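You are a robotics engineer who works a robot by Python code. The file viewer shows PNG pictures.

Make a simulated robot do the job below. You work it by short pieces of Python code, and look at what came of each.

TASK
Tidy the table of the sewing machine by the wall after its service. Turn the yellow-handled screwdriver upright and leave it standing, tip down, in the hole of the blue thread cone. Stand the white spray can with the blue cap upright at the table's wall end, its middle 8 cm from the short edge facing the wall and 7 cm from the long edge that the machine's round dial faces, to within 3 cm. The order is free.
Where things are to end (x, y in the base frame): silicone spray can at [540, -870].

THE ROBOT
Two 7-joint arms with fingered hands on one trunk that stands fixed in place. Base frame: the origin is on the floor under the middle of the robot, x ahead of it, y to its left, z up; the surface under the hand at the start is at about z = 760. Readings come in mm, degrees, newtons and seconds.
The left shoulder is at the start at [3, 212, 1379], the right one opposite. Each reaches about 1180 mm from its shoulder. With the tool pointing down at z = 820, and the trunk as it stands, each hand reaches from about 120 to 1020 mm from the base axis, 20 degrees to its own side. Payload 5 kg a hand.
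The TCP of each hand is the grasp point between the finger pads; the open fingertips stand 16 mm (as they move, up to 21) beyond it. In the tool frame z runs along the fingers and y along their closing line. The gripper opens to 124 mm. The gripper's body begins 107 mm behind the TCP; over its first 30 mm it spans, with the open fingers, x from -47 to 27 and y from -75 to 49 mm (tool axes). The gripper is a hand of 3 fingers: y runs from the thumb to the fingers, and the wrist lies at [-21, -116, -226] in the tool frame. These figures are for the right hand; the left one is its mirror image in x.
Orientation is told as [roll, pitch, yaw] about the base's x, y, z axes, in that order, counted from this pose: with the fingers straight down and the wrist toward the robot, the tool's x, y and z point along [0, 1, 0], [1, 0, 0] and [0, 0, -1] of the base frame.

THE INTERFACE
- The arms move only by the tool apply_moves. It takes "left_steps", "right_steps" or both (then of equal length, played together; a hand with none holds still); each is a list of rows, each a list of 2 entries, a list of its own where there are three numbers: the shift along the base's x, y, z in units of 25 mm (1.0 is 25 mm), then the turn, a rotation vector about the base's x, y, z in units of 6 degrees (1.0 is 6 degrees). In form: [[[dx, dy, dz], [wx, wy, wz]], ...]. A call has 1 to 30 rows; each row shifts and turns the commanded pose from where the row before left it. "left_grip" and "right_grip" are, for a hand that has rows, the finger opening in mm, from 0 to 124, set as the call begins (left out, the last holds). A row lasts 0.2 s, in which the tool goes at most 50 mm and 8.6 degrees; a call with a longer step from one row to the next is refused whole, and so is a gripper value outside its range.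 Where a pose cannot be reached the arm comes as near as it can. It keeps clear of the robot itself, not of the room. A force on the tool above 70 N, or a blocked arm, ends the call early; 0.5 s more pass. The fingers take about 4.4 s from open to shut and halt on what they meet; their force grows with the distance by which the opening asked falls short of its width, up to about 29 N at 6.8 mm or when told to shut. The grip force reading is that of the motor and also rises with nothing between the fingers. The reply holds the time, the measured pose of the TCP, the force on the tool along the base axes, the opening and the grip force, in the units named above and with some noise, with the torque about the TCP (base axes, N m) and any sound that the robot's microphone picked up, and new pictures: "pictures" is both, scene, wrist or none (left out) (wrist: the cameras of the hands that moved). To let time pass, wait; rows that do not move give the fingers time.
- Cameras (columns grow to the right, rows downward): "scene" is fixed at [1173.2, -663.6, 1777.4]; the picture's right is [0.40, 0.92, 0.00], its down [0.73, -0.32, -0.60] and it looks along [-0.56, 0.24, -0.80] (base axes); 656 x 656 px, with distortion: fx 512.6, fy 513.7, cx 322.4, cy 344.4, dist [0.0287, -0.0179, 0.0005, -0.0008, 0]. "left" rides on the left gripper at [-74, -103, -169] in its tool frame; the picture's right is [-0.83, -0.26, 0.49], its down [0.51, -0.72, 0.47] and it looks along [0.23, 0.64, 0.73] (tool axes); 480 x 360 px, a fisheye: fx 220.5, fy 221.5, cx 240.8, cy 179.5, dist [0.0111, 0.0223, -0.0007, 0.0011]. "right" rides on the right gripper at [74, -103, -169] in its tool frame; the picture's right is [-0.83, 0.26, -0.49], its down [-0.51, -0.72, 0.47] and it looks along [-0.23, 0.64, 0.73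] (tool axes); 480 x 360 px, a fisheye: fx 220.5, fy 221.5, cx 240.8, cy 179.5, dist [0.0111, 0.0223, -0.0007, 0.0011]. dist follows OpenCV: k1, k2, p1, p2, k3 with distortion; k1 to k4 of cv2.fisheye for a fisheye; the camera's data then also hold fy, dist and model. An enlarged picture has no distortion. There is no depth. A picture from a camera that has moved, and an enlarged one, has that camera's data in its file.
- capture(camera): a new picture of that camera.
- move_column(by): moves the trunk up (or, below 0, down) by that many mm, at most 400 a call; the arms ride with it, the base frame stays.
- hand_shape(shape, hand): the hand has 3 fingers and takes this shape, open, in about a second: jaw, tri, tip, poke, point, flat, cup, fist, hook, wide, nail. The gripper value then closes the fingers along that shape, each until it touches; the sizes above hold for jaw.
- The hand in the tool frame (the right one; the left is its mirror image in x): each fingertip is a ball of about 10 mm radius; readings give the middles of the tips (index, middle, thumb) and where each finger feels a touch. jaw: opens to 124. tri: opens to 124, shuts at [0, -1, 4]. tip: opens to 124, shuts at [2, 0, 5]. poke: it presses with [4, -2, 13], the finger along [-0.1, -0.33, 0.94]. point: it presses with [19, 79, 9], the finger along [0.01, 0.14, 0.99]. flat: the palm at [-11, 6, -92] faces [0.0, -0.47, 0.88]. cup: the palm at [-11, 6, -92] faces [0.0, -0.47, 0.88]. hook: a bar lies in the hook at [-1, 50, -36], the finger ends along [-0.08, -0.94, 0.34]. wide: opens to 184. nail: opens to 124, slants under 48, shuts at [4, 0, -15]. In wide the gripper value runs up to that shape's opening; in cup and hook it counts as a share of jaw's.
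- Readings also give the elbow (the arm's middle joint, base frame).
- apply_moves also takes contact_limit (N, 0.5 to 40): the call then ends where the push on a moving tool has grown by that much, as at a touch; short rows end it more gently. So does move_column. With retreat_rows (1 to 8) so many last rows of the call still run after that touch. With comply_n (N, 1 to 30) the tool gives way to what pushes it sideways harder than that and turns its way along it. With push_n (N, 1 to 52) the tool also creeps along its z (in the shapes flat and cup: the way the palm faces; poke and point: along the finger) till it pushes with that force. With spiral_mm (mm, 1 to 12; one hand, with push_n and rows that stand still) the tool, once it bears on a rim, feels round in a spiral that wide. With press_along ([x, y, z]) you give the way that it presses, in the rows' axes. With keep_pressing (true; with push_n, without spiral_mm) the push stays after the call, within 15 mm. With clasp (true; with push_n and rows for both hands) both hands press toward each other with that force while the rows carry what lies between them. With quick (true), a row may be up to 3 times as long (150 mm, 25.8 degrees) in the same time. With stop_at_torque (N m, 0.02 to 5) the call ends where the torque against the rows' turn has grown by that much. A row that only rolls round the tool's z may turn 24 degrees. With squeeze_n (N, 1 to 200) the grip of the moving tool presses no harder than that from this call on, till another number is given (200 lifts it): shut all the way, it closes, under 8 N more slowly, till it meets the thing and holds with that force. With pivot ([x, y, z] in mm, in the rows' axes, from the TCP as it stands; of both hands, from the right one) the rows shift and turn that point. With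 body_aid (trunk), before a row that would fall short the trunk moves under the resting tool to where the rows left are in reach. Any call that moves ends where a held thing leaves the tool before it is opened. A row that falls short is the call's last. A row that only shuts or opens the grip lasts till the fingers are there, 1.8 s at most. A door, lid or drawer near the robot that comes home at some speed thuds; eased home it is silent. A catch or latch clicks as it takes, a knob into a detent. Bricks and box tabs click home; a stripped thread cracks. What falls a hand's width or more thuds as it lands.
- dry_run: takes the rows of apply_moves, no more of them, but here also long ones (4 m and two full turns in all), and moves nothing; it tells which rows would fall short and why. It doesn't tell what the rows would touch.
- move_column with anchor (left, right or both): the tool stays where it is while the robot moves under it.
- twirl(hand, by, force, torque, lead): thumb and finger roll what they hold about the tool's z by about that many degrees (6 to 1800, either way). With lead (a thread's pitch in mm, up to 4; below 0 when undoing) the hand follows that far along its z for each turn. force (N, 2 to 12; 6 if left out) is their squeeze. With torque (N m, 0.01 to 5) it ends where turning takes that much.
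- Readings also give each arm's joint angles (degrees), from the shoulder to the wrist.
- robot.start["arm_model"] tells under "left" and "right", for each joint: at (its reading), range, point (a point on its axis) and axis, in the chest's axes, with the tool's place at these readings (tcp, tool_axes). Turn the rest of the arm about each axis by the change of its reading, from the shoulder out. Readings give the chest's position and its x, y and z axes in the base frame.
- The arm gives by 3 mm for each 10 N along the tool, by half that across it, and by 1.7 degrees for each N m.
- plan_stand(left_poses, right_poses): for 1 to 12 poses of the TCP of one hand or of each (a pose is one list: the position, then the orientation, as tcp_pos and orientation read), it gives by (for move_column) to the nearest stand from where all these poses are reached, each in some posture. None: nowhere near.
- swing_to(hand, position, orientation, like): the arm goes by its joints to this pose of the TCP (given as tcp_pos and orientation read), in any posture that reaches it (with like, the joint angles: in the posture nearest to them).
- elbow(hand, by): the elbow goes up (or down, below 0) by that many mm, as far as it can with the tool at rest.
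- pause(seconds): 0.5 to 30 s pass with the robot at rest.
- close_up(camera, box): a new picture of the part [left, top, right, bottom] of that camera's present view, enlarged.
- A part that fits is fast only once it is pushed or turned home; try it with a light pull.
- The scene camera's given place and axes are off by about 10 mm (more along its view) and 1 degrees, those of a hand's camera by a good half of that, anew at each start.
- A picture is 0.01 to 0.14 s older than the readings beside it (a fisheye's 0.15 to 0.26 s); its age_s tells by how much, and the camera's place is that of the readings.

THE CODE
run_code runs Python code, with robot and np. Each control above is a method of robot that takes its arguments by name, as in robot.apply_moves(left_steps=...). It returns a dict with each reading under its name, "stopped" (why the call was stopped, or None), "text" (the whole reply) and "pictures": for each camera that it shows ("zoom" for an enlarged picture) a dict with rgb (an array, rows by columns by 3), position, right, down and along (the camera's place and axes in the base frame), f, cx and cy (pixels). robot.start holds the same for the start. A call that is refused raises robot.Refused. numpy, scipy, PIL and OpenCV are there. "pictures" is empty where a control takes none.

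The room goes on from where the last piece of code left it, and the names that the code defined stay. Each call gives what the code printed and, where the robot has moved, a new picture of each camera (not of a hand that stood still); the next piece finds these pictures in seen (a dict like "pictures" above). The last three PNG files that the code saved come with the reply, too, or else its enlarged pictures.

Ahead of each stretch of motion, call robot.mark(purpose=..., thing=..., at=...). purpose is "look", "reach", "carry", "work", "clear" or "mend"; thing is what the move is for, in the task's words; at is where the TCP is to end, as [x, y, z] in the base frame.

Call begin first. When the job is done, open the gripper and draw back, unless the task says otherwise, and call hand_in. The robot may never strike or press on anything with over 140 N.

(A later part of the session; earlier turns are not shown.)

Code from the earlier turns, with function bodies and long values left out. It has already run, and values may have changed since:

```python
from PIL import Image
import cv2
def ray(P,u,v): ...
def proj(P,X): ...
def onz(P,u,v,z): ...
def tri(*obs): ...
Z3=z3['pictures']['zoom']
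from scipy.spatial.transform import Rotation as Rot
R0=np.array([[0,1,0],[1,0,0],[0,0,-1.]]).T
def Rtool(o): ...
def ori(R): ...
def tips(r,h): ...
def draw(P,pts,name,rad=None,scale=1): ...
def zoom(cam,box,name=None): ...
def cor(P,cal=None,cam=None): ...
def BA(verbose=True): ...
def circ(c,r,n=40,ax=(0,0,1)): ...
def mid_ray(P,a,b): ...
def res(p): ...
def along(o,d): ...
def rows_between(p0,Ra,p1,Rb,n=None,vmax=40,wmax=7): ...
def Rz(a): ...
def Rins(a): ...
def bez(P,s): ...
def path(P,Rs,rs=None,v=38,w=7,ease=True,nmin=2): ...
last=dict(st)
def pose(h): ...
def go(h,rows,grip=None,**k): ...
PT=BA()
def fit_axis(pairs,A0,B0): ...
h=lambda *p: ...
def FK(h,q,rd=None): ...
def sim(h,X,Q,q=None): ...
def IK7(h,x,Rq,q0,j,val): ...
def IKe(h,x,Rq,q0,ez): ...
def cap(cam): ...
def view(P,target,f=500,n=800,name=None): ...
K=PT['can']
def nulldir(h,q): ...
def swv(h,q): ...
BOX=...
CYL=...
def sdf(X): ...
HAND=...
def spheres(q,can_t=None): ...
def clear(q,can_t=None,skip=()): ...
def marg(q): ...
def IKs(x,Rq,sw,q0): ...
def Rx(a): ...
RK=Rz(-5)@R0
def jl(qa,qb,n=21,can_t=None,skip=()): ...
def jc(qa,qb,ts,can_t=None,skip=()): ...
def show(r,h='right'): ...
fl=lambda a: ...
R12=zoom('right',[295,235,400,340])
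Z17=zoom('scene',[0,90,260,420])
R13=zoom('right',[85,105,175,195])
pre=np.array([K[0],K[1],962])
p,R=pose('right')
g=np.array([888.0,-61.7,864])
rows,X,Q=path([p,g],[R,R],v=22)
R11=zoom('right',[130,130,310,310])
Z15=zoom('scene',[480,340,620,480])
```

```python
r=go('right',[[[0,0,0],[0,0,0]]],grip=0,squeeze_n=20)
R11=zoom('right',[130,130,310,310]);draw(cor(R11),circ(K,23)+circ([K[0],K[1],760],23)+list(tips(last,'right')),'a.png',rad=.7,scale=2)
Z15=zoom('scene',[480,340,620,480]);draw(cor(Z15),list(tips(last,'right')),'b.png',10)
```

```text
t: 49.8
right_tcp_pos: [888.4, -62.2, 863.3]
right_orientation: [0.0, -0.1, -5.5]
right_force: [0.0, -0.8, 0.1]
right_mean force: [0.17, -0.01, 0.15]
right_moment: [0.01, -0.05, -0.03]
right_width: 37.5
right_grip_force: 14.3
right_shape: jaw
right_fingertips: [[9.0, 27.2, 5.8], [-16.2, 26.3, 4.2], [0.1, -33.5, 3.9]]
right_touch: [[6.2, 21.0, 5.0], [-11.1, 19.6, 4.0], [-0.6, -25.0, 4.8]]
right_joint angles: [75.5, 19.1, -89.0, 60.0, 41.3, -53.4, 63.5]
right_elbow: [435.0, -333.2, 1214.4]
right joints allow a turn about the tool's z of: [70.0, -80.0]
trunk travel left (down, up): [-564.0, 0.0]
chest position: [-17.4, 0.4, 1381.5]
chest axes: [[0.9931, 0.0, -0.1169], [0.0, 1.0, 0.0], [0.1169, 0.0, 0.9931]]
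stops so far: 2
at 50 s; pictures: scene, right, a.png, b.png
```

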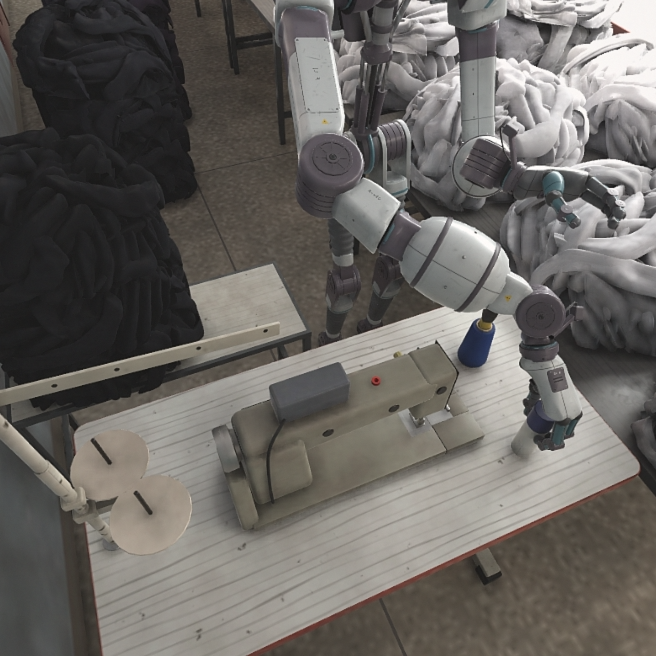

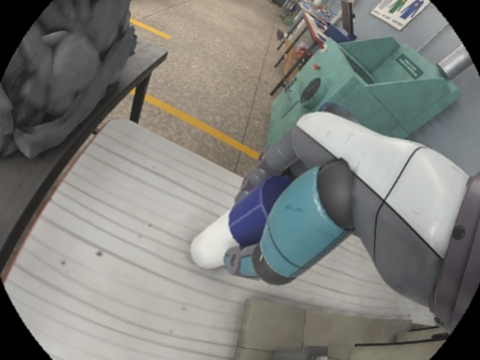

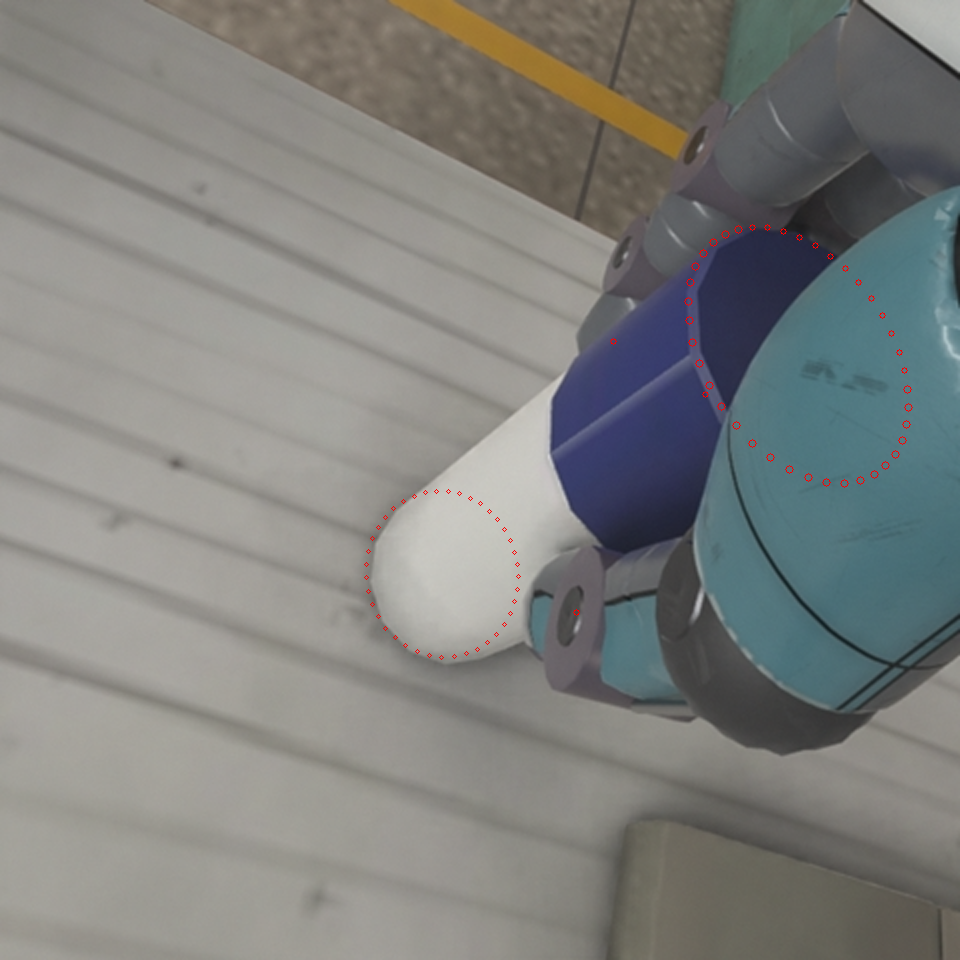

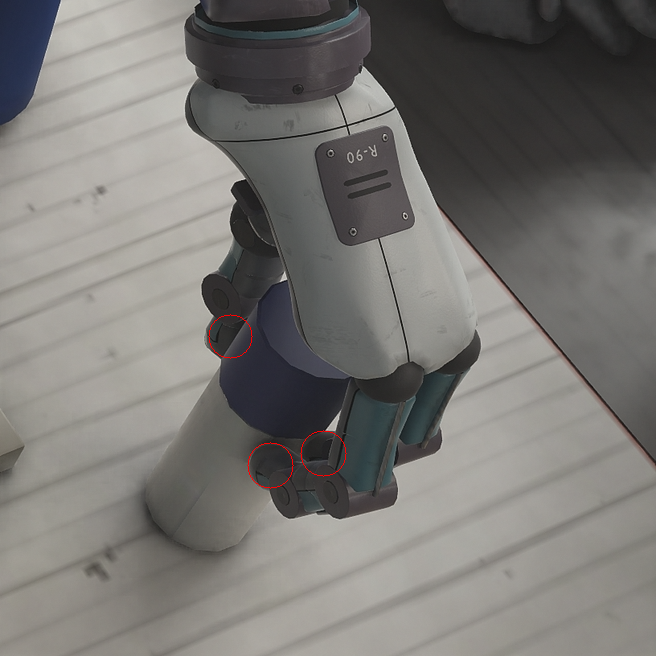

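```python
CT=[np.array([-2.5,-1.5,z]) for z in (30,60,85)]
BOX.pop('lhand',None)
pl,Rl,Pl,_=FK('left',np.array(last['left_joint angles']));ul=(Pl[3]-Pl[5])/np.linalg.norm(Pl[3]-Pl[5])
LS=[(Pl[5],62),(Pl[3],72)]+[(Pl[5]+ul*t,82) for t in (110,160,215)]+[(pl+Rl@(np.array(c)*[-1,1,1]),r) for c,r in HAND]
_sdf=sdf
def sdf2(X):
    o=_sdf(X);o['larm']=np.min([np.linalg.norm(X-c,axis=1)-r for c,r in LS],0);return o
def clear(q,can_t=None,skip=()):
    L=spheres(q,can_t);X=np.array([l[0] for l in L]);r=np.array([l[1] for l in L]);o=sdf2(X)
    return sorted((round(float((d-r).min())),n,L[int((d-r).argmin())][2]) for n,d in o.items() if n not in skip)
E=np.array([542,-871,863.])
for ps in (-100,-110,-120,-130):
    for sw in (-20,-35,-50):
        q,c=IKs(E,Rz(ps)@R0,sw,np.array([53,14,67,65,-59,-65,38.]));print(ps,sw,q.round(),round(marg(q)),clear(q,CT,('table',))[:3])
for ps,sw in ((-115,-40),):
  qe,c=IKs(E,Rz(ps)@R0,sw,np.array([53,14,67,65,-59,-65,38.]))
  for W,pw in (([560,-400,1100],-60),([560,-400,1100],-20),([560,-420,1000],-40)):
    rows,X,Q=path([W,[540,-650,W[2]-30],E+[0,0,110],E],[Rz(pw)@R0,Rz(ps)@R0,Rz(ps)@R0],[0,.8,1])
    print(W,pw)
    for (q,P),x in list(zip(sim('right',X[::-1],Q[::-1],qe),X[::-1]))[::2]: print('  ',x.round(),q.round(),round(swv('right',q)),round(marg(q)),P[3].round(),clear(q,CT,('table',))[:2])
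```

```text
-100 -20 [ 44.  19.  52.  64. -45. -74.  45.] 41 [(1, 'pile', 'bulb'), (61, 'disc', 'hand'), (62, 'pin', 'hand')]
-100 -35 [ 51.  15.  63.  64. -55. -68.  39.] 38 [(24, 'pile', 'bulb'), (61, 'disc', 'hand'), (62, 'pin', 'hand')]
-100 -50 [ 58.  12.  75.  64. -66. -60.  35.] 35 [(44, 'pile', 'bulb'), (61, 'disc', 'hand'), (62, 'pin', 'hand')]
-110 -20 [ 46.  20.  51.  60. -49. -78.  56.] 37 [(16, 'pile', 'bulb'), (38, 'pin', 'hand'), (56, 'disc', 'hand')]
-110 -35 [ 52.  16.  62.  60. -61. -72.  52.] 39 [(36, 'pile', 'bulb'), (38, 'pin', 'hand'), (56, 'disc', 'hand')]
-110 -50 [ 59.  13.  74.  60. -73. -64.  48.] 36 [(38, 'pin', 'hand'), (55, 'pile', 'bulb'), (56, 'disc', 'hand')]
-120 -20 [ 48.  22.  50.  55. -53. -82.  67.] 33 [(16, 'pin', 'hand'), (31, 'pile', 'bulb'), (48, 'disc', 'hand')]
-120 -35 [ 54.  18.  61.  55. -65. -76.  63.] 39 [(16, 'pin', 'hand'), (48, 'disc', 'hand'), (48, 'pile', 'bulb')]
-120 -50 [ 60.  15.  73.  55. -78. -69.  61.] 38 [(16, 'pin', 'hand'), (48, 'disc', 'hand'), (64, 'pile', 'bulb')]
-130 -20 [ 51.  24.  48.  49. -55. -87.  78.] 28 [(-1, 'pin', 'hand'), (40, 'disc', 'hand'), (43, 'pile', 'fore')]
-130 -35 [ 56.  20.  60.  49. -68. -81.  75.] 34 [(-1, 'pin', 'hand'), (40, 'disc', 'hand'), (59, 'pile', 'bulb')]
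-130 -50 [ 62.  18.  72.  49. -82. -75.  73.] 40 [(-1, 'pin', 'hand'), (40, 'disc', 'hand'), (59, 'pole', 'hand')]
[560, -400, 1100] -60
   [ 542. -871.  863.] [ 55.  16.  66.  58. -67. -71.  56.] -40 39 [ 349. -374. 1090.] [(27, 'pin', 'hand'), (48, 'pile', 'bulb')]
   [ 542. -862.  902.] [ 56.  14.  65.  63. -68. -74.  53.] -41 37 [ 360. -360. 1096.] [(44, 'pin', 'hand'), (55, 'disc', 'hand')]
   [ 542. -815.  958.] [ 56.   8.  63.  77. -65. -77.  39.] -41 31 [ 372. -308. 1088.] [(73, 'pile', 'bulb'), (78, 'disc', 'can')]
   [ 543. -754.  999.] [ 56.   1.  61.  90. -61. -79.  26.] -42 24 [ 374. -252. 1078.] [(87, 'pile', 'bulb'), (88, 'bar', 'hand')]
   [ 545. -688. 1030.] [ 55.  -5.  57. 100. -58. -82.  15.] -42 18 [ 371. -198. 1072.] [(89, 'dial', 'can'), (96, 'bar', 'hand')]
   [ 547. -619. 1054.] [ 54. -11.  54. 109. -57. -85.   8.] -43 12 [ 363. -146. 1070.] [(68, 'larm', 'elbow'), (70, 'dial', 'can')]
   [ 550. -548. 1074.] [ 52. -18.  50. 116. -57. -87.   2.] -44 5 [ 350.  -93. 1070.] [(27, 'larm', 'elbow'), (75, 'dial', 'can')]
   [ 554. -476. 1089.] [ 51. -24.  45. 121. -57. -88.  -2.] -45 -1 [ 331.  -41. 1074.] [(-16, 'larm', 'elbow'), (83, 'dial', 'can')]
   [ 559. -413. 1098.] [ 49. -30.  41. 124. -58. -89.  -5.] -46 -7 [ 310.    5. 1080.] [(-56, 'larm', 'elbow'), (109, 'mach', 'can')]
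[560, -400, 1100] -20
   [ 542. -871.  863.] [ 55.  16.  66.  58. -67. -71.  56.] -40 39 [ 349. -374. 1090.] [(27, 'pin', 'hand'), (48, 'pile', 'bulb')]
   [ 542. -861.  903.] [ 56.  14.  65.  63. -68. -74.  53.] -41 37 [ 360. -359. 1096.] [(44, 'pin', 'hand'), (55, 'disc', 'hand')]
   [ 542. -826.  949.] [ 56.   9.  63.  76. -64. -76.  38.] -41 32 [ 368. -316. 1087.] [(66, 'pile', 'bulb'), (77, 'disc', 'can')]
   [ 543. -782.  982.] [ 55.   4.  62.  88. -56. -76.  20.] -41 27 [ 367. -274. 1073.] [(67, 'pile', 'bulb'), (81, 'disc', 'hand')]
   [ 544. -726. 1013.] [ 53.  -1.  60.  98. -48. -80.   4.] -40 22 [ 362. -234. 1063.] [(65, 'pile', 'bulb'), (92, 'disc', 'hand')]
   [ 545. -660. 1040.] [ 52.  -6.  57. 108. -41. -85.  -9.] -40 17 [ 355. -195. 1054.] [(77, 'dial', 'can'), (81, 'pile', 'bulb')]
   [ 548. -588. 1063.] [ 50. -10.  53. 115. -36. -91. -20.] -40 13 [ 346. -156. 1049.] [(72, 'dial', 'can'), (90, 'larm', 'elbow')]
   [ 552. -515. 1081.] [ 49. -15.  50. 121. -32. -97. -29.] -40 8 [ 336. -118. 1048.] [(63, 'larm', 'elbow'), (77, 'dial', 'can')]
   [ 557. -441. 1094.] [  48.  -19.   45.  125.  -30. -102.  -36.] -40 4 [ 324.  -80. 1048.] [(27, 'larm', 'elbow'), (96, 'dial', 'can')]
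   [ 560. -400. 1100.] [  47.  -22.   42.  127.  -29. -105.  -39.] -40 1 [ 316.  -58. 1050.] [(7, 'larm', 'elbow'), (98, 'ctl', 'hand')]
[560, -420, 1000] -40
   [ 542. -871.  863.] [ 55.  16.  66.  58. -67. -71.  56.] -40 39 [ 349. -374. 1090.] [(27, 'pin', 'hand'), (48, 'pile', 'bulb')]
   [ 542. -860.  902.] [ 56.  14.  65.  64. -68. -74.  53.] -41 37 [ 360. -358. 1094.] [(45, 'pin', 'hand'), (55, 'disc', 'hand')]
   [ 542. -815.  937.] [ 55.   7.  64.  77. -63. -75.  38.] -41 30 [ 364. -305. 1078.] [(68, 'pile', 'bulb'), (81, 'disc', 'can')]
   [ 543. -755.  957.] [ 52.   1.  62.  90. -55. -75.  21.] -41 24 [ 356. -248. 1057.] [(73, 'pile', 'bulb'), (74, 'disc', 'hand')]
   [ 545. -682.  970.] [ 49.  -6.  60. 101. -48. -77.   7.] -41 17 [ 340. -190. 1039.] [(86, 'dial', 'can'), (86, 'pile', 'bulb')]
   [ 548. -608.  979.] [ 46. -12.  56. 109. -42. -80.  -3.] -41 11 [ 320. -138. 1028.] [(64, 'dial', 'hand'), (88, 'larm', 'elbow')]
   [ 552. -534.  987.] [ 44. -18.  53. 116. -38. -83. -11.] -41 5 [ 298.  -89. 1022.] [(47, 'larm', 'elbow'), (53, 'dial', 'hand')]
   [ 557. -460.  995.] [ 41. -24.  48. 121. -36. -85. -18.] -42 -1 [ 275.  -43. 1022.] [(13, 'larm', 'elbow'), (53, 'dial', 'hand')]
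   [ 560. -420. 1000.] [ 40. -27.  46. 123. -35. -86. -21.] -43 -4 [ 262.  -19. 1025.] [(0, 'larm', 'elbow'), (58, 'mach', 'hand')]
at 50 s; pictures: none, as the robot has not moved
```

```python
RE=Rz(-107)@R0
qe,c=IKs(E,RE,-43,np.array([53,14,67,65,-59,-65,38.]));print(qe.round(),clear(qe,CT,('table',))[:3])
W2=np.array([545,-770,1000.]);RW2=Rz(-100)@R0
q2,c=IKs(W2,RW2,-43,qe);print(q2.round(),clear(q2,CT)[:3])
qn=np.array(last['right_joint angles']);ts=np.linspace(0,1,15)
def tilt(qa,qb): return round(max(float(np.degrees(np.arccos(min(1,-FK('right',qa+(qb-qa)*t)[1][2,2])))) for t in ts))
res=[]
for x in (600,680,760,840):
  for y in (-120,-200,-280):
    for z in (1160,1230,1300):
      for yw in (-5,-45):
        q0_,c=IKs(np.array([x,y,z],float),Rz(yw)@R0,85,np.array([92,41,-82,93,57,-73,57.-yw]))
        if c<1: res.append((min(jc(q0_,q2,ts,CT)),x,y,z,yw,round(marg(q0_)),tilt(q0_,q2)))
for o in sorted(res,reverse=True)[:6]: print('single',o)
res=[]
for x in (540,580,620,680):
  for y in (-220,-300,-380):
    for z in (1130,1180,1230):
      for sw in (15,0,-15):
        qa,c=IKs(np.array([x,y,z],float),Rz(-40)@R0,sw,np.array([50,0,10,120,-20,-100,10.]))
        if c<1: res.append((min(jc(qa,q2,ts,CT)),x,y,z,sw,round(marg(qa)),tilt(qa,q2),qa.round()))
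for o in sorted(res,key=lambda o:-o[0][0])[:14]: print('second',o)
```

```text
[ 55.  14.  69.  62. -65. -66.  46.] [(43, 'pile', 'bulb'), (45, 'pin', 'hand'), (57, 'disc', 'hand')]
[ 57.   2.  62.  87. -63. -78.  28.] [(83, 'bar', 'hand'), (87, 'pile', 'bulb'), (88, 'disc', 'can')]
single ((36, 'bar', 'can'), 600, -200, 1160, -5, 18, 64)
single ((29, 'pile', 'elbow'), 600, -280, 1160, -5, 19, 64)
single ((29, 'bar', 'can'), 600, -280, 1230, -5, 19, 66)
single ((28, 'bar', 'can'), 680, -280, 1160, -5, 31, 60)
single ((27, 'bar', 'can'), 600, -120, 1160, -5, 19, 63)
single ((25, 'bar', 'can'), 600, -280, 1230, -45, 6, 61)
second ((82, 'bar', 'hand'), 540, -380, 1130, 0, -6, 6, array([  32.,    6.,   13.,  131.,  -18., -121.,   12.]))
second ((80, 'bar', 'hand'), 540, -380, 1180, 0, -12, 7, array([  38.,    8.,   12.,  131.,  -19., -127.,    9.]))
second ((79, 'bar', 'hand'), 540, -380, 1180, -15, -6, 2, array([  42.,   -5.,   19.,  131.,  -33., -121.,   -6.]))
second ((79, 'bar', 'hand'), 540, -380, 1230, 0, -18, 7, array([  45.,    9.,   11.,  130.,  -21., -133.,    7.]))
second ((77, 'bar', 'hand'), 540, -300, 1130, 0, -9, 6, array([  32.,    2.,    4.,  133.,  -25., -124.,   16.]))
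second ((77, 'bar', 'hand'), 540, -300, 1180, 15, -19, 13, array([  38.,   15.,   -4.,  133.,  -10., -134.,   30.]))
second ((77, 'bar', 'hand'), 540, -380, 1230, -15, -11, 2, array([  48.,   -4.,   18.,  130.,  -36., -126.,   -9.]))
second ((76, 'mach', 'can'), 540, -300, 1130, 15, -13, 13, array([  32.,   15.,   -3.,  133.,  -10., -128.,   32.]))
second ((76, 'bar', 'hand'), 540, -300, 1230, 15, -25, 14, array([  45.,   16.,   -4.,  132.,  -10., -140.,   28.]))
second ((76, 'disc', 'can'), 540, -380, 1230, 15, -21, 15, array([  43.,   22.,    4.,  130.,   -2., -136.,   26.]))
second ((76, 'mach', 'can'), 580, -380, 1180, 0, -9, 7, array([  40.,    7.,   11.,  125.,  -19., -124.,   11.]))
second ((75, 'bar', 'hand'), 540, -300, 1180, 0, -14, 6, array([  38.,    2.,    3.,  133.,  -27., -129.,   12.]))
second ((75, 'bar', 'hand'), 580, -380, 1230, 0, -14, 7, array([  46.,    8.,   10.,  124.,  -21., -129.,    9.]))
second ((73, 'bar', 'hand'), 540, -300, 1230, 0, -20, 6, array([  45.,    2.,    3.,  132.,  -30., -135.,    8.]))
at 50 s; pictures: none, as the robot has not moved
```

```python
from scipy.optimize import minimize
def clr(q):
    L=spheres(q,CT);X=np.array([l[0] for l in L]);r=np.array([l[1] for l in L]);return min((d-r).min() for d in sdf2(X).values())
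def seg(qa,qb,ts):
    c=[];tl=[];z=[]
    for t in ts:
        q=qa+(qb-qa)*t;p,R,_,_=FK('right',q);c.append(clr(q));tl.append(np.degrees(np.arccos(min(1,-R[2,2]))));z.append(p[2])
    return np.array(c),np.array(tl),np.array(z)
p,R=pose('right');SOL={}
for L_ in ((880,-75,1060),(830,-105,1160),(770,-125,1190)):
    rows,X,Q=path([p,p+[0,0,(L_[2]-p[2])*.9],L_],[R,R]);qL=sim('right',X,Q)[-1][0]
    def cost(q):
        c1,t1,z1=seg(qL,q,np.linspace(.1,1,8));c2,t2,z2=seg(q,q2,np.linspace(.15,.85,5))
        c=np.r_[c1,c2];t=np.r_[t1,t2]
        return (np.maximum(0,75-c)**2).sum()+0.15*(t**2).sum()+40*max(0,18-marg(q))**2+3*(np.abs(q-qL).max()+np.abs(q-q2).max())+max(0,min(L_[2],z1[-1])-25-z1.min())**2
    s=minimize(cost,np.array([50,8,-10,120,-5,-95,20.]),method='BFGS',options=dict(maxiter=25,eps=.05))
    print(L_,qL.round(),s.x.round(),round(s.fun),round(swv('right',s.x)),round(marg(s.x)));SOL[L_]=(qL,s.x)
    jl(qL,s.x,7,CT);jl(s.x,q2,7,CT)
```

```text
(880, -75, 1060) [ 87.  26. -85.  75.  49. -68.  61.] [  47.   -6.   11.  128.  -37. -100.    5.] 2181 -11 15
   0.0 [ 880.  -75. 1060.] 1 [ 441. -390. 1305.] [(104, 'mach', 'can'), (124, 'larm', 'hand')]
   0.17 [ 856.   33. 1142.] 10 [ 446. -350. 1259.] [(119, 'larm', 'hand'), (183, 'sd', 'hand')]
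   0.33 [ 835.   75. 1247.] 23 [ 441. -312. 1213.] [(97, 'larm', 'bulb'), (226, 'pile', 'elbow')]
   0.5 [ 816.   38. 1346.] 33 [ 428. -275. 1166.] [(95, 'larm', 'bulb'), (234, 'mach', 'elbow')]
   0.67 [ 790.  -72. 1401.] 39 [ 405. -239. 1120.] [(105, 'larm', 'bulb'), (225, 'sd', 'elbow')]
   0.83 [ 737. -226. 1387.] 37 [ 374. -205. 1076.] [(119, 'larm', 'elbow'), (214, 'sd', 'elbow')]
   1.0 [ 634. -373. 1303.] 27 [ 335. -171. 1036.] [(111, 'larm', 'elbow'), (136, 'bar', 'can')]
   0.0 [ 634. -373. 1303.] 27 [ 335. -171. 1036.] [(111, 'larm', 'elbow'), (136, 'bar', 'can')]
   0.17 [ 642. -463. 1273.] 23 [ 345. -187. 1045.] [(70, 'bar', 'hand'), (107, 'ctl', 'can')]
   0.33 [ 637. -548. 1234.] 19 [ 355. -203. 1053.] [(65, 'bar', 'hand'), (80, 'ctl', 'can')]
   0.5 [ 621. -624. 1186.] 14 [ 363. -219. 1062.] [(85, 'bar', 'hand'), (86, 'mach', 'can')]
   0.67 [ 598. -688. 1130.] 10 [ 370. -234. 1071.] [(70, 'mach', 'can'), (72, 'bar', 'hand')]
   0.83 [ 571. -737. 1067.] 5 [ 376. -249. 1080.] [(67, 'bar', 'hand'), (78, 'disc', 'can')]
   1.0 [ 545. -770. 1000.] 1 [ 381. -263. 1089.] [(83, 'bar', 'hand'), (87, 'pile', 'bulb')]
(830, -105, 1160) [ 92.  34. -82.  87.  54. -76.  61.] [ 31.  15.  13. 126. -30. -97.  33.] 1620 8 18
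   0.0 [ 830. -105. 1160.] 1 [ 420. -446. 1350.] [(89, 'mach', 'can'), (153, 'pile', 'elbow')]
   0.17 [ 822.  -51. 1198.] 9 [ 421. -425. 1284.] [(132, 'pile', 'elbow'), (147, 'larm', 'hand')]
   0.33 [ 818.  -51. 1248.] 20 [ 409. -406. 1216.] [(127, 'pile', 'elbow'), (160, 'larm', 'hand')]
   0.5 [ 811. -112. 1289.] 28 [ 384. -389. 1149.] [(135, 'pile', 'elbow'), (170, 'larm', 'bulb')]
   0.67 [ 787. -227. 1300.] 33 [ 345. -373. 1084.] [(145, 'pile', 'elbow'), (195, 'mach', 'can')]
   0.83 [ 723. -377. 1272.] 34 [ 292. -357. 1026.] [(102, 'ctl', 'can'), (106, 'bar', 'hand')]
   1.0 [ 598. -526. 1214.] 30 [ 227. -342.  976.] [(93, 'ctl', 'can'), (105, 'bar', 'hand')]
   0.0 [ 598. -526. 1214.] 30 [ 227. -342.  976.] [(93, 'ctl', 'can'), (105, 'bar', 'hand')]
   0.17 [ 592. -606. 1215.] 28 [ 257. -330.  990.] [(119, 'ctl', 'can'), (120, 'bar', 'hand')]
   0.33 [ 578. -675. 1198.] 25 [ 285. -318. 1006.] [(100, 'pile', 'bulb'), (121, 'mach', 'can')]
   0.5 [ 561. -728. 1165.] 20 [ 312. -305. 1025.] [(82, 'pile', 'bulb'), (119, 'bar', 'hand')]
   0.67 [ 547. -762. 1118.] 14 [ 337. -292. 1045.] [(72, 'pile', 'bulb'), (95, 'disc', 'can')]
   0.83 [ 541. -777. 1061.] 7 [ 360. -278. 1066.] [(74, 'pile', 'bulb'), (82, 'disc', 'can')]
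   1.0 [ 545. -770. 1000.] 1 [ 381. -263. 1089.] [(83, 'bar', 'hand'), (87, 'pile', 'bulb')]
(770, -125, 1190) [ 93.  40. -81.  99.  55. -80.  65.] [  29.   19.    3.  129.  -24. -100.   24.] 1839 16 15
   0.0 [ 770. -125. 1190.] 1 [ 393. -490. 1362.] [(96, 'mach', 'can'), (127, 'pile', 'elbow')]
   0.17 [ 766.  -80. 1209.] 9 [ 399. -468. 1295.] [(96, 'pile', 'elbow'), (139, 'mach', 'can')]
   0.33 [ 763.  -73. 1236.] 18 [ 391. -446. 1224.] [(85, 'pile', 'elbow'), (145, 'larm', 'hand')]
   0.5 [ 759. -111. 1259.] 25 [ 368. -425. 1153.] [(96, 'pile', 'elbow'), (144, 'larm', 'hand')]
   0.67 [ 743. -195. 1263.] 29 [ 329. -405. 1086.] [(113, 'pile', 'elbow'), (155, 'mach', 'can')]
   0.83 [ 699. -312. 1238.] 30 [ 276. -385. 1025.] [(103, 'ctl', 'can'), (131, 'mach', 'can')]
   1.0 [ 609. -440. 1189.] 28 [ 208. -366.  974.] [(79, 'ctl', 'can'), (96, 'mach', 'can')]
   0.0 [ 609. -440. 1189.] 28 [ 208. -366.  974.] [(79, 'ctl', 'can'), (96, 'mach', 'can')]
   0.17 [ 615. -539. 1213.] 28 [ 242. -350.  988.] [(78, 'bar', 'hand'), (85, 'ctl', 'can')]
   0.33 [ 603. -630. 1213.] 26 [ 274. -334. 1003.] [(101, 'bar', 'hand'), (121, 'mach', 'can')]
   0.5 [ 582. -703. 1187.] 22 [ 304. -318. 1022.] [(95, 'pile', 'bulb'), (115, 'bar', 'hand')]
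   0.67 [ 560. -753. 1139.] 16 [ 332. -300. 1042.] [(79, 'pile', 'bulb'), (98, 'bar', 'hand')]
   0.83 [ 546. -776. 1074.] 8 [ 358. -282. 1065.] [(75, 'pile', 'bulb'), (80, 'disc', 'can')]
   1.0 [ 545. -770. 1000.] 1 [ 381. -263. 1089.] [(83, 'bar', 'hand'), (87, 'pile', 'bulb')]
at 50 s; pictures: none, as the robot has not moved
```

```python
L_=(830,-105,1160);p,R=pose('right');PG=p.copy()
rows,X,Q=path([p,p+[0,0,(L_[2]-p[2])*.9],L_],[R,R],v=34)
print([clear(q,CT,('table',))[0] for q,_ in sim('right',X,Q)])
robot.mark(purpose='carry',thing='white spray can with the blue cap',at=fl(E))
r=go('right',rows)
R14=zoom('right',[130,130,310,310]);draw(cor(R14),list(tips(last,'right')),'a.png',rad=.7,scale=2)
qw=SOL[L_][1];jl(np.array(last['right_joint angles']),qw,13,CT)
```

```text
[(46, 'mach', 'bulb'), (53, 'bed', 'can'), (57, 'bed', 'can'), (71, 'bed', 'can'), (92, 'bed', 'can'), (99, 'larm', 'hand'), (105, 'larm', 'hand'), (107, 'mach', 'can'), (102, 'mach', 'can'), (95, 'mach', 'can'), (93, 'mach', 'can'), (91, 'mach', 'can'), (89, 'mach', 'can')]
t: 52.7
right_tcp_pos: [832.4, -105.8, 1160.6]
right_orientation: [0.1, -0.2, -5.5]
right_force: [0.3, 0.0, -1.0]
right_moment: [0.01, 0.02, -0.02]
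right_width: 35.9
right_grip_force: 19.9
right_shape: jaw
right_fingertips: [[7.8, 26.4, 4.4], [-16.2, 26.3, 4.2], [-0.4, -32.0, 4.2]]
right_touch: [[5.8, 21.2, 4.8], [-10.7, 20.2, 5.0], [-1.0, -24.8, 4.0]]
right_joint angles: [92.7, 33.7, -83.1, 87.3, 54.1, -75.4, 61.5]
right_elbow: [420.6, -445.5, 1354.0]
right joints allow a turn about the tool's z of: [130.0, -130.0]
trunk travel left (down, up): [-564.0, 0.0]
chest position: [-17.3, 0.3, 1381.4]
chest axes: [[0.993, 0.0, -0.1177], [0.0, 1.0, 0.0], [0.1177, -0.0001, 0.993]]
stops so far: 2
   0.0 [ 830. -106. 1161.] 1 [ 420. -447. 1354.] [(89, 'mach', 'can'), (154, 'pile', 'elbow')]
   0.08 [ 825.  -72. 1178.] 5 [ 422. -437. 1321.] [(127, 'mach', 'can'), (142, 'pile', 'elbow')]
   0.17 [ 822.  -50. 1199.] 10 [ 422. -426. 1287.] [(133, 'pile', 'elbow'), (146, 'larm', 'hand')]
   0.25 [ 819.  -42. 1224.] 15 [ 417. -416. 1253.] [(127, 'pile', 'elbow'), (147, 'larm', 'hand')]
   0.33 [ 817.  -48. 1249.] 20 [ 410. -407. 1218.] [(127, 'pile', 'elbow'), (159, 'larm', 'hand')]
   0.42 [ 815.  -71. 1272.] 24 [ 399. -398. 1184.] [(130, 'pile', 'elbow'), (163, 'larm', 'bulb')]
   0.5 [ 811. -109. 1290.] 28 [ 385. -389. 1150.] [(135, 'pile', 'elbow'), (169, 'larm', 'bulb')]
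   0.58 [ 803. -161. 1301.] 32 [ 367. -381. 1117.] [(139, 'pile', 'elbow'), (180, 'larm', 'bulb')]
   0.67 [ 788. -225. 1302.] 34 [ 346. -373. 1085.] [(145, 'pile', 'elbow'), (196, 'larm', 'bulb')]
   0.75 [ 762. -298. 1292.] 34 [ 321. -365. 1055.] [(153, 'pile', 'elbow'), (162, 'ctl', 'can')]
   0.83 [ 723. -376. 1273.] 34 [ 293. -358. 1026.] [(103, 'ctl', 'can'), (107, 'bar', 'hand')]
   0.92 [ 669. -454. 1246.] 32 [ 261. -350.  999.] [(53, 'bar', 'hand'), (72, 'ctl', 'can')]
   1.0 [ 598. -526. 1214.] 30 [ 227. -342.  976.] [(93, 'ctl', 'can'), (105, 'bar', 'hand')]
at 53 s; pictures: scene, right, a.png
```

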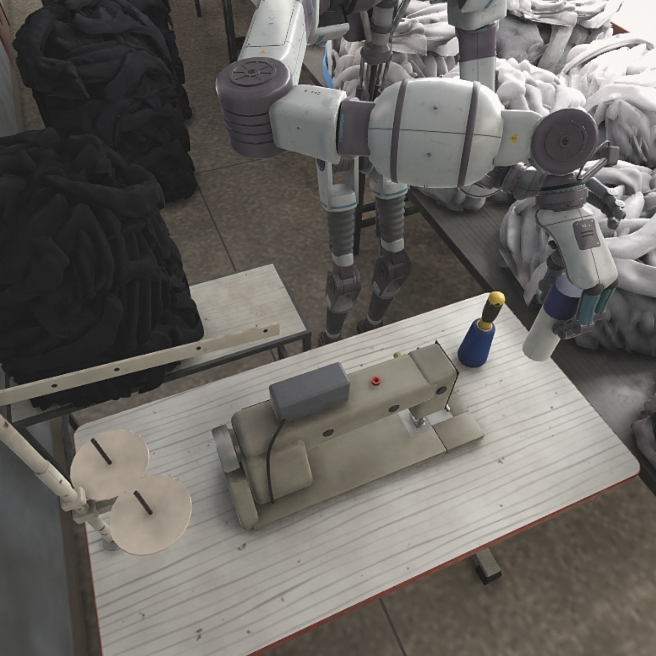

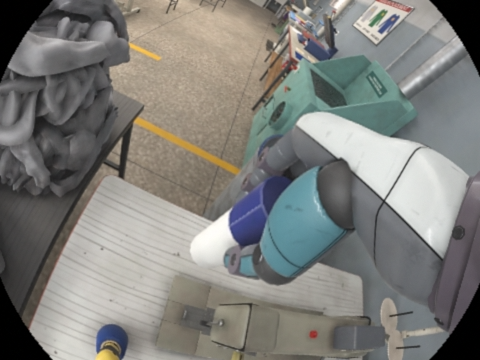

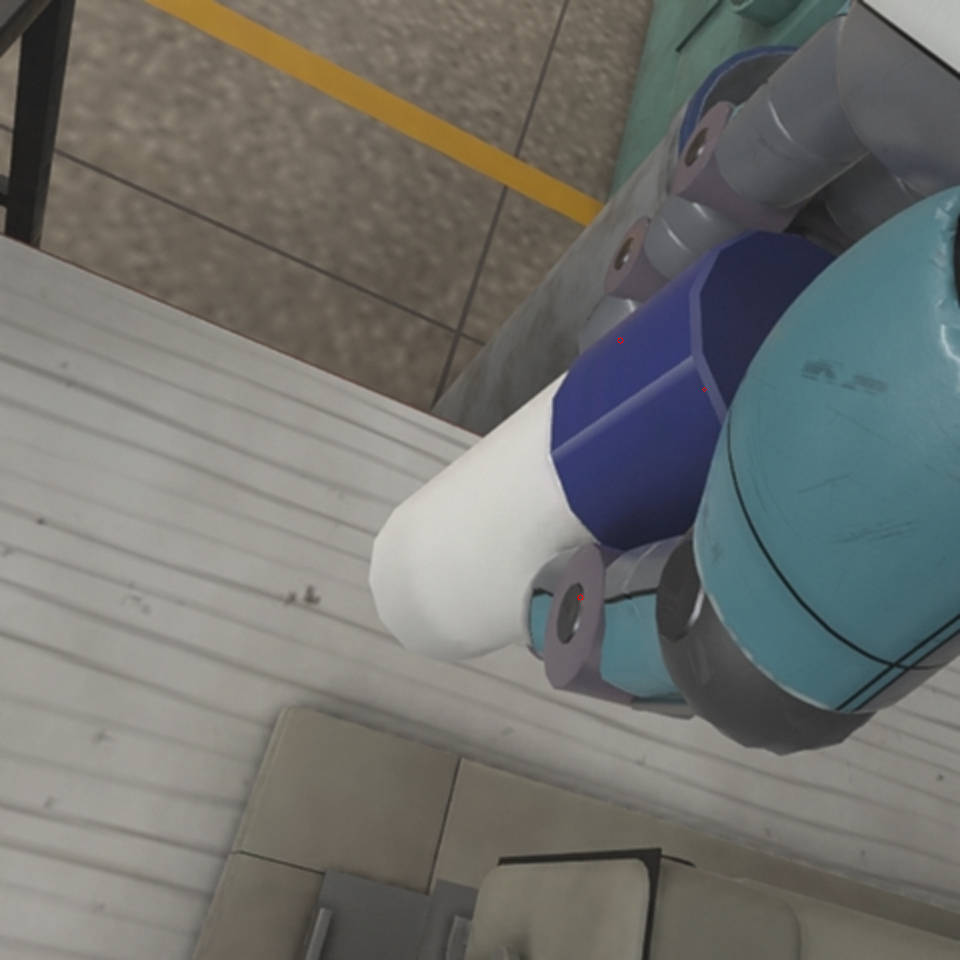

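```python
qL=np.array(last['right_joint angles'])
def dev(qa,qb):
    Ps=np.array([FK('right',qa+(qb-qa)*t)[0] for t in np.linspace(0,1,9)]);d=Ps[-1]-Ps[0];s=np.clip((Ps-Ps[0])@d/(d@d),0,1)
    return np.linalg.norm(Ps-Ps[0]-s[:,None]*d,axis=1).max()
def cost(q):
    c1,t1,z1=seg(qL,q,np.r_[.2,.4,.55,np.linspace(.65,1,9)]);c2,t2,z2=seg(q,q2,np.linspace(.08,.9,9))
    c=np.r_[c1,c2];t=np.r_[t1,t2]
    return (np.maximum(0,92-c)**2).sum()+0.06*(t**2).sum()+40*max(0,12-marg(q))**2+3*(np.abs(q-qL).max()+np.abs(q-q2).max())+max(0,min(1160,z1[-1])-25-z1.min())**2+max(0,dev(qL,q)-165)**2+max(0,dev(q,q2)-165)**2
s=minimize(cost,qw,method='BFGS',options=dict(maxiter=30,eps=.05));qw=s.x
print(qw.round(),round(s.fun),round(swv('right',qw)),round(marg(qw)),dev(qL,qw),dev(qw,q2))
jl(qL,qw,15,CT);jl(qw,q2,11,CT)
```

```text
[  32.    2.   14.  133.  -37. -104.   -5.] 1277 -4 11 167.95439232700528 63.35079920639254
   0.0 [ 830. -106. 1161.] 1 [ 420. -447. 1354.] [(89, 'mach', 'can'), (154, 'pile', 'elbow')]
   0.07 [ 821.  -64. 1176.] 5 [ 426. -431. 1325.] [(130, 'mach', 'can'), (150, 'pile', 'elbow')]
   0.14 [ 813.  -32. 1197.] 9 [ 429. -415. 1296.] [(131, 'larm', 'hand'), (148, 'pile', 'elbow')]
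   0.21 [ 805.  -11. 1221.] 14 [ 429. -400. 1265.] [(123, 'larm', 'hand'), (150, 'pile', 'elbow')]
   0.29 [ 798.   -2. 1247.] 19 [ 426. -384. 1234.] [(125, 'larm', 'hand'), (156, 'pile', 'elbow')]
   0.36 [ 793.   -6. 1272.] 24 [ 420. -369. 1203.] [(128, 'larm', 'bulb'), (165, 'pile', 'elbow')]
   0.43 [ 787.  -23. 1295.] 28 [ 411. -354. 1172.] [(126, 'larm', 'bulb'), (176, 'pile', 'elbow')]
   0.5 [ 781.  -54. 1313.] 31 [ 400. -339. 1142.] [(128, 'larm', 'bulb'), (187, 'pile', 'elbow')]
   0.57 [ 771.  -98. 1322.] 33 [ 385. -324. 1112.] [(134, 'larm', 'bulb'), (199, 'pile', 'elbow')]
   0.64 [ 758. -151. 1322.] 34 [ 367. -309. 1083.] [(143, 'larm', 'bulb'), (210, 'pile', 'elbow')]
   0.71 [ 737. -212. 1310.] 33 [ 346. -295. 1055.] [(145, 'larm', 'bulb'), (206, 'mach', 'can')]
   0.79 [ 706. -278. 1288.] 32 [ 322. -280. 1028.] [(148, 'larm', 'bulb'), (160, 'ctl', 'can')]
   0.86 [ 663. -343. 1256.] 29 [ 296. -266. 1003.] [(98, 'ctl', 'can'), (148, 'mach', 'can')]
   0.93 [ 607. -404. 1217.] 26 [ 267. -252.  981.] [(98, 'ctl', 'can'), (118, 'bar', 'hand')]
   1.0 [ 537. -456. 1174.] 23 [ 236. -237.  961.] [(143, 'bar', 'hand'), (150, 'mach', 'can')]
   0.0 [ 537. -456. 1174.] 23 [ 236. -237.  961.] [(143, 'bar', 'hand'), (150, 'mach', 'can')]
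   0.1 [ 545. -503. 1172.] 21 [ 253. -240.  971.] [(129, 'bar', 'hand'), (143, 'mach', 'can')]
   0.2 [ 549. -548. 1167.] 19 [ 270. -243.  982.] [(131, 'bar', 'hand'), (138, 'mach', 'can')]
   0.3 [ 550. -590. 1158.] 17 [ 286. -246.  994.] [(134, 'mach', 'can'), (137, 'bar', 'hand')]
   0.4 [ 549. -630. 1146.] 15 [ 302. -249. 1006.] [(130, 'mach', 'can'), (131, 'dial', 'can')]
   0.5 [ 546. -666. 1129.] 13 [ 317. -252. 1019.] [(114, 'pile', 'bulb'), (118, 'bar', 'hand')]
   0.6 [ 543. -698. 1109.] 11 [ 331. -255. 1032.] [(100, 'pile', 'bulb'), (104, 'bar', 'hand')]
   0.7 [ 540. -725. 1086.] 8 [ 345. -257. 1046.] [(90, 'pile', 'bulb'), (97, 'bar', 'hand')]
   0.8 [ 539. -746. 1059.] 6 [ 357. -260. 1060.] [(85, 'pile', 'bulb'), (90, 'bar', 'hand')]
   0.9 [ 540. -761. 1030.] 3 [ 369. -262. 1074.] [(84, 'bar', 'hand'), (85, 'pile', 'bulb')]
   1.0 [ 545. -770.  999.] 1 [ 381. -264. 1089.] [(83, 'bar', 'hand'), (87, 'pile', 'bulb')]
at 53 s; pictures: none, as the robot has not moved
```

```python
pw,Rw,_,_=FK('right',qw);Rw=Rot.from_matrix(Rw).as_matrix();print(pw,ori(Rw))
r=show(robot.swing_to(hand='right',position=fl(pw),orientation=fl(ori(Rw)),like=fl(qw)))
jl(np.array(last['right_joint angles']),q2,9,CT)
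R14=zoom('right',[130,130,310,310]);draw(cor(R14),[],'a.png',rad=.7,scale=2)
```

```text
[ 537.22353878 -456.29874322 1174.01669468] [-15.13557117 -17.23437464 -40.2025564 ]
t: 56.6
right_tcp_pos: [535.5, -456.0, 1175.8]
right_orientation: [-14.9, -17.2, -40.3]
right_force: [-0.6, -0.1, -0.9]
right_moment: [0.03, 0.0, 0.0]
right_width: 35.9
right_grip_force: 19.6
right_shape: jaw
right_fingertips: [[7.8, 26.4, 4.4], [-16.2, 26.3, 4.2], [-0.4, -32.0, 4.2]]
right_touch: [[6.1, 21.3, 5.4], [-10.9, 20.2, 4.9], [-1.3, -24.9, 3.8]]
right_joint angles: [46.9, 67.6, -36.9, 132.7, 21.7, -115.1, 70.5]
right_elbow: [155.7, -647.6, 1244.8]
trunk travel left (down, up): [-564.0, 0.0]
chest position: [-17.4, 0.3, 1381.4]
chest axes: [[0.9931, 0.0, -0.1171], [0.0, 1.0, 0.0001], [0.1171, -0.0001, 0.9931]]
stops so far: 2
swivel 72.5 [(-29, 'pile', 'elbow'), (144, 'bar', 'hand'), (172, 'ctl', 'hand')]
   0.0 [ 536. -456. 1175.] 23 [ 155. -646. 1243.] [(-29, 'pile', 'elbow'), (144, 'bar', 'hand')]
   0.12 [ 615. -473. 1279.] 28 [ 196. -616. 1209.] [(-63, 'pile', 'elbow'), (85, 'bar', 'can')]
   0.25 [ 652. -521. 1373.] 37 [ 235. -580. 1179.] [(-62, 'pile', 'elbow'), (41, 'bar', 'can')]
   0.38 [ 655. -597. 1432.] 43 [ 271. -539. 1153.] [(-21, 'pile', 'elbow'), (88, 'bar', 'can')]
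   0.5 [ 637. -684. 1438.] 44 [ 303. -492. 1132.] [(26, 'pile', 'elbow'), (102, 'bar', 'can')]
   0.62 [ 610. -762. 1386.] 39 [ 330. -441. 1114.] [(75, 'pile', 'fore'), (83, 'bar', 'can')]
   0.75 [ 583. -811. 1284.] 29 [ 353. -386. 1101.] [(64, 'pile', 'bulb'), (105, 'bar', 'can')]
   0.88 [ 562. -816. 1148.] 16 [ 370. -326. 1093.] [(66, 'pile', 'bulb'), (94, 'disc', 'can')]
   1.0 [ 545. -770. 1000.] 0 [ 381. -264. 1089.] [(83, 'bar', 'hand'), (87, 'pile', 'bulb')]
at 57 s; pictures: scene, right, a.png
```

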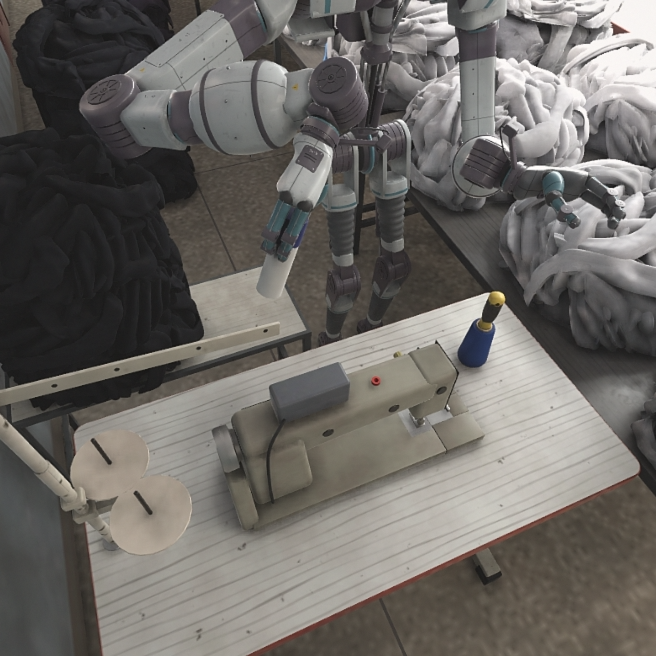

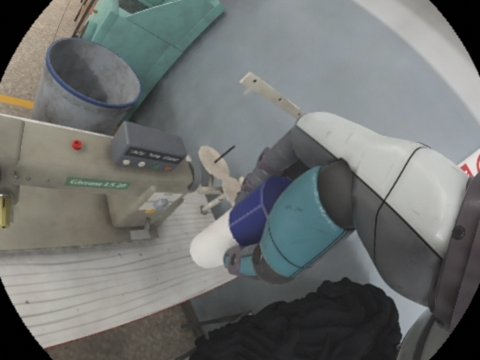

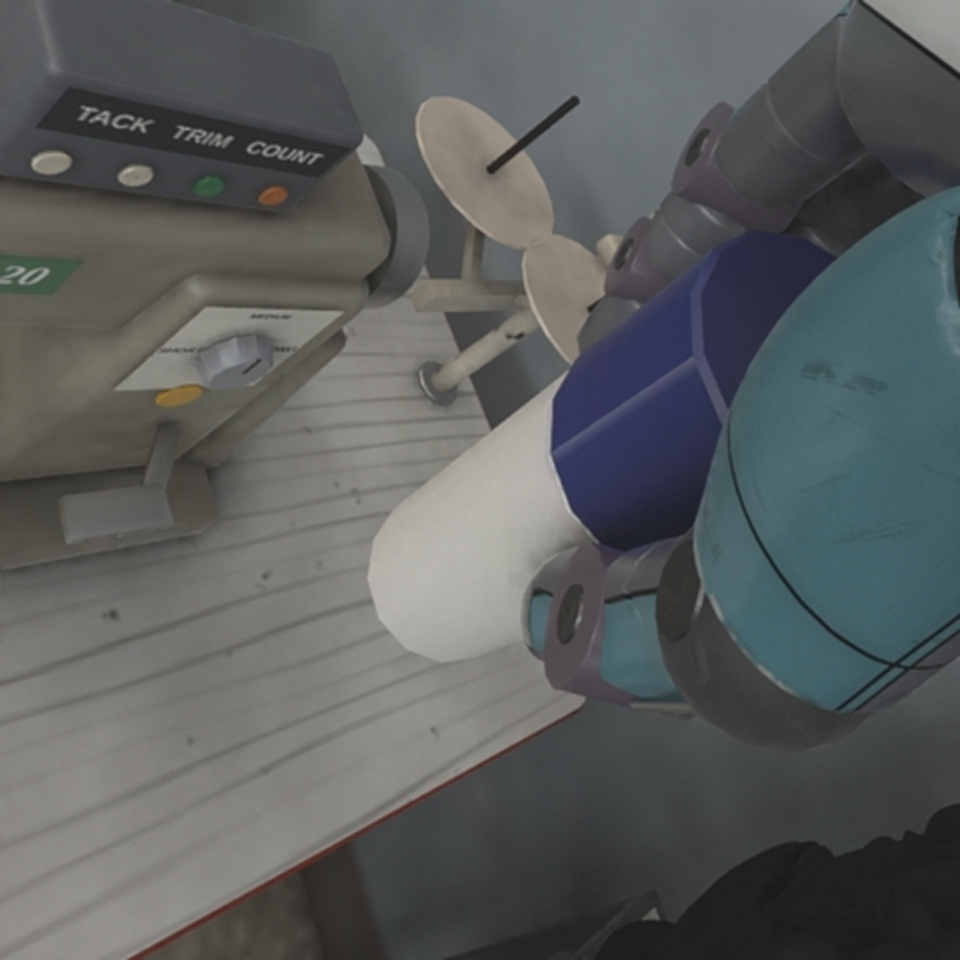

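```python
PR=cap('right')
R15=zoom('right',[185,255,410,360])
V=view(PR,[200,-850,900],f=600,n=900)
Image.fromarray((255*np.clip(V['rgb']/70.,0,1)**.8).astype(np.uint8)).save('a.png')
Rs_=[zoom('right',b) for b in ([180,280,260,360],[240,280,320,360],[290,270,380,360],[330,270,420,360])]
acc=np.zeros((900,900,3));
for Pz in Rs_:
    v=view(Pz,[200,-850,900],f=600,n=900)['rgb'].astype(float);m=v.sum(2)>0;m=cv2.erode(m.astype(np.uint8),np.ones((5,5)))>0;acc[m]=v[m]
Image.fromarray((255*np.clip((acc-10)/50.,0,1)).astype(np.uint8)).save('b.png')
Image.fromarray((255*np.clip((Z17['rgb']-10.)/45.,0,1)).astype(np.uint8)).resize((1100,1100),Image.LANCZOS).save('c.png')
print(V['position'])
```

```text
[ 506.70353789 -280.08014419 1282.2546744 ]
at 57 s; pictures: a.png, b.png, c.png
```

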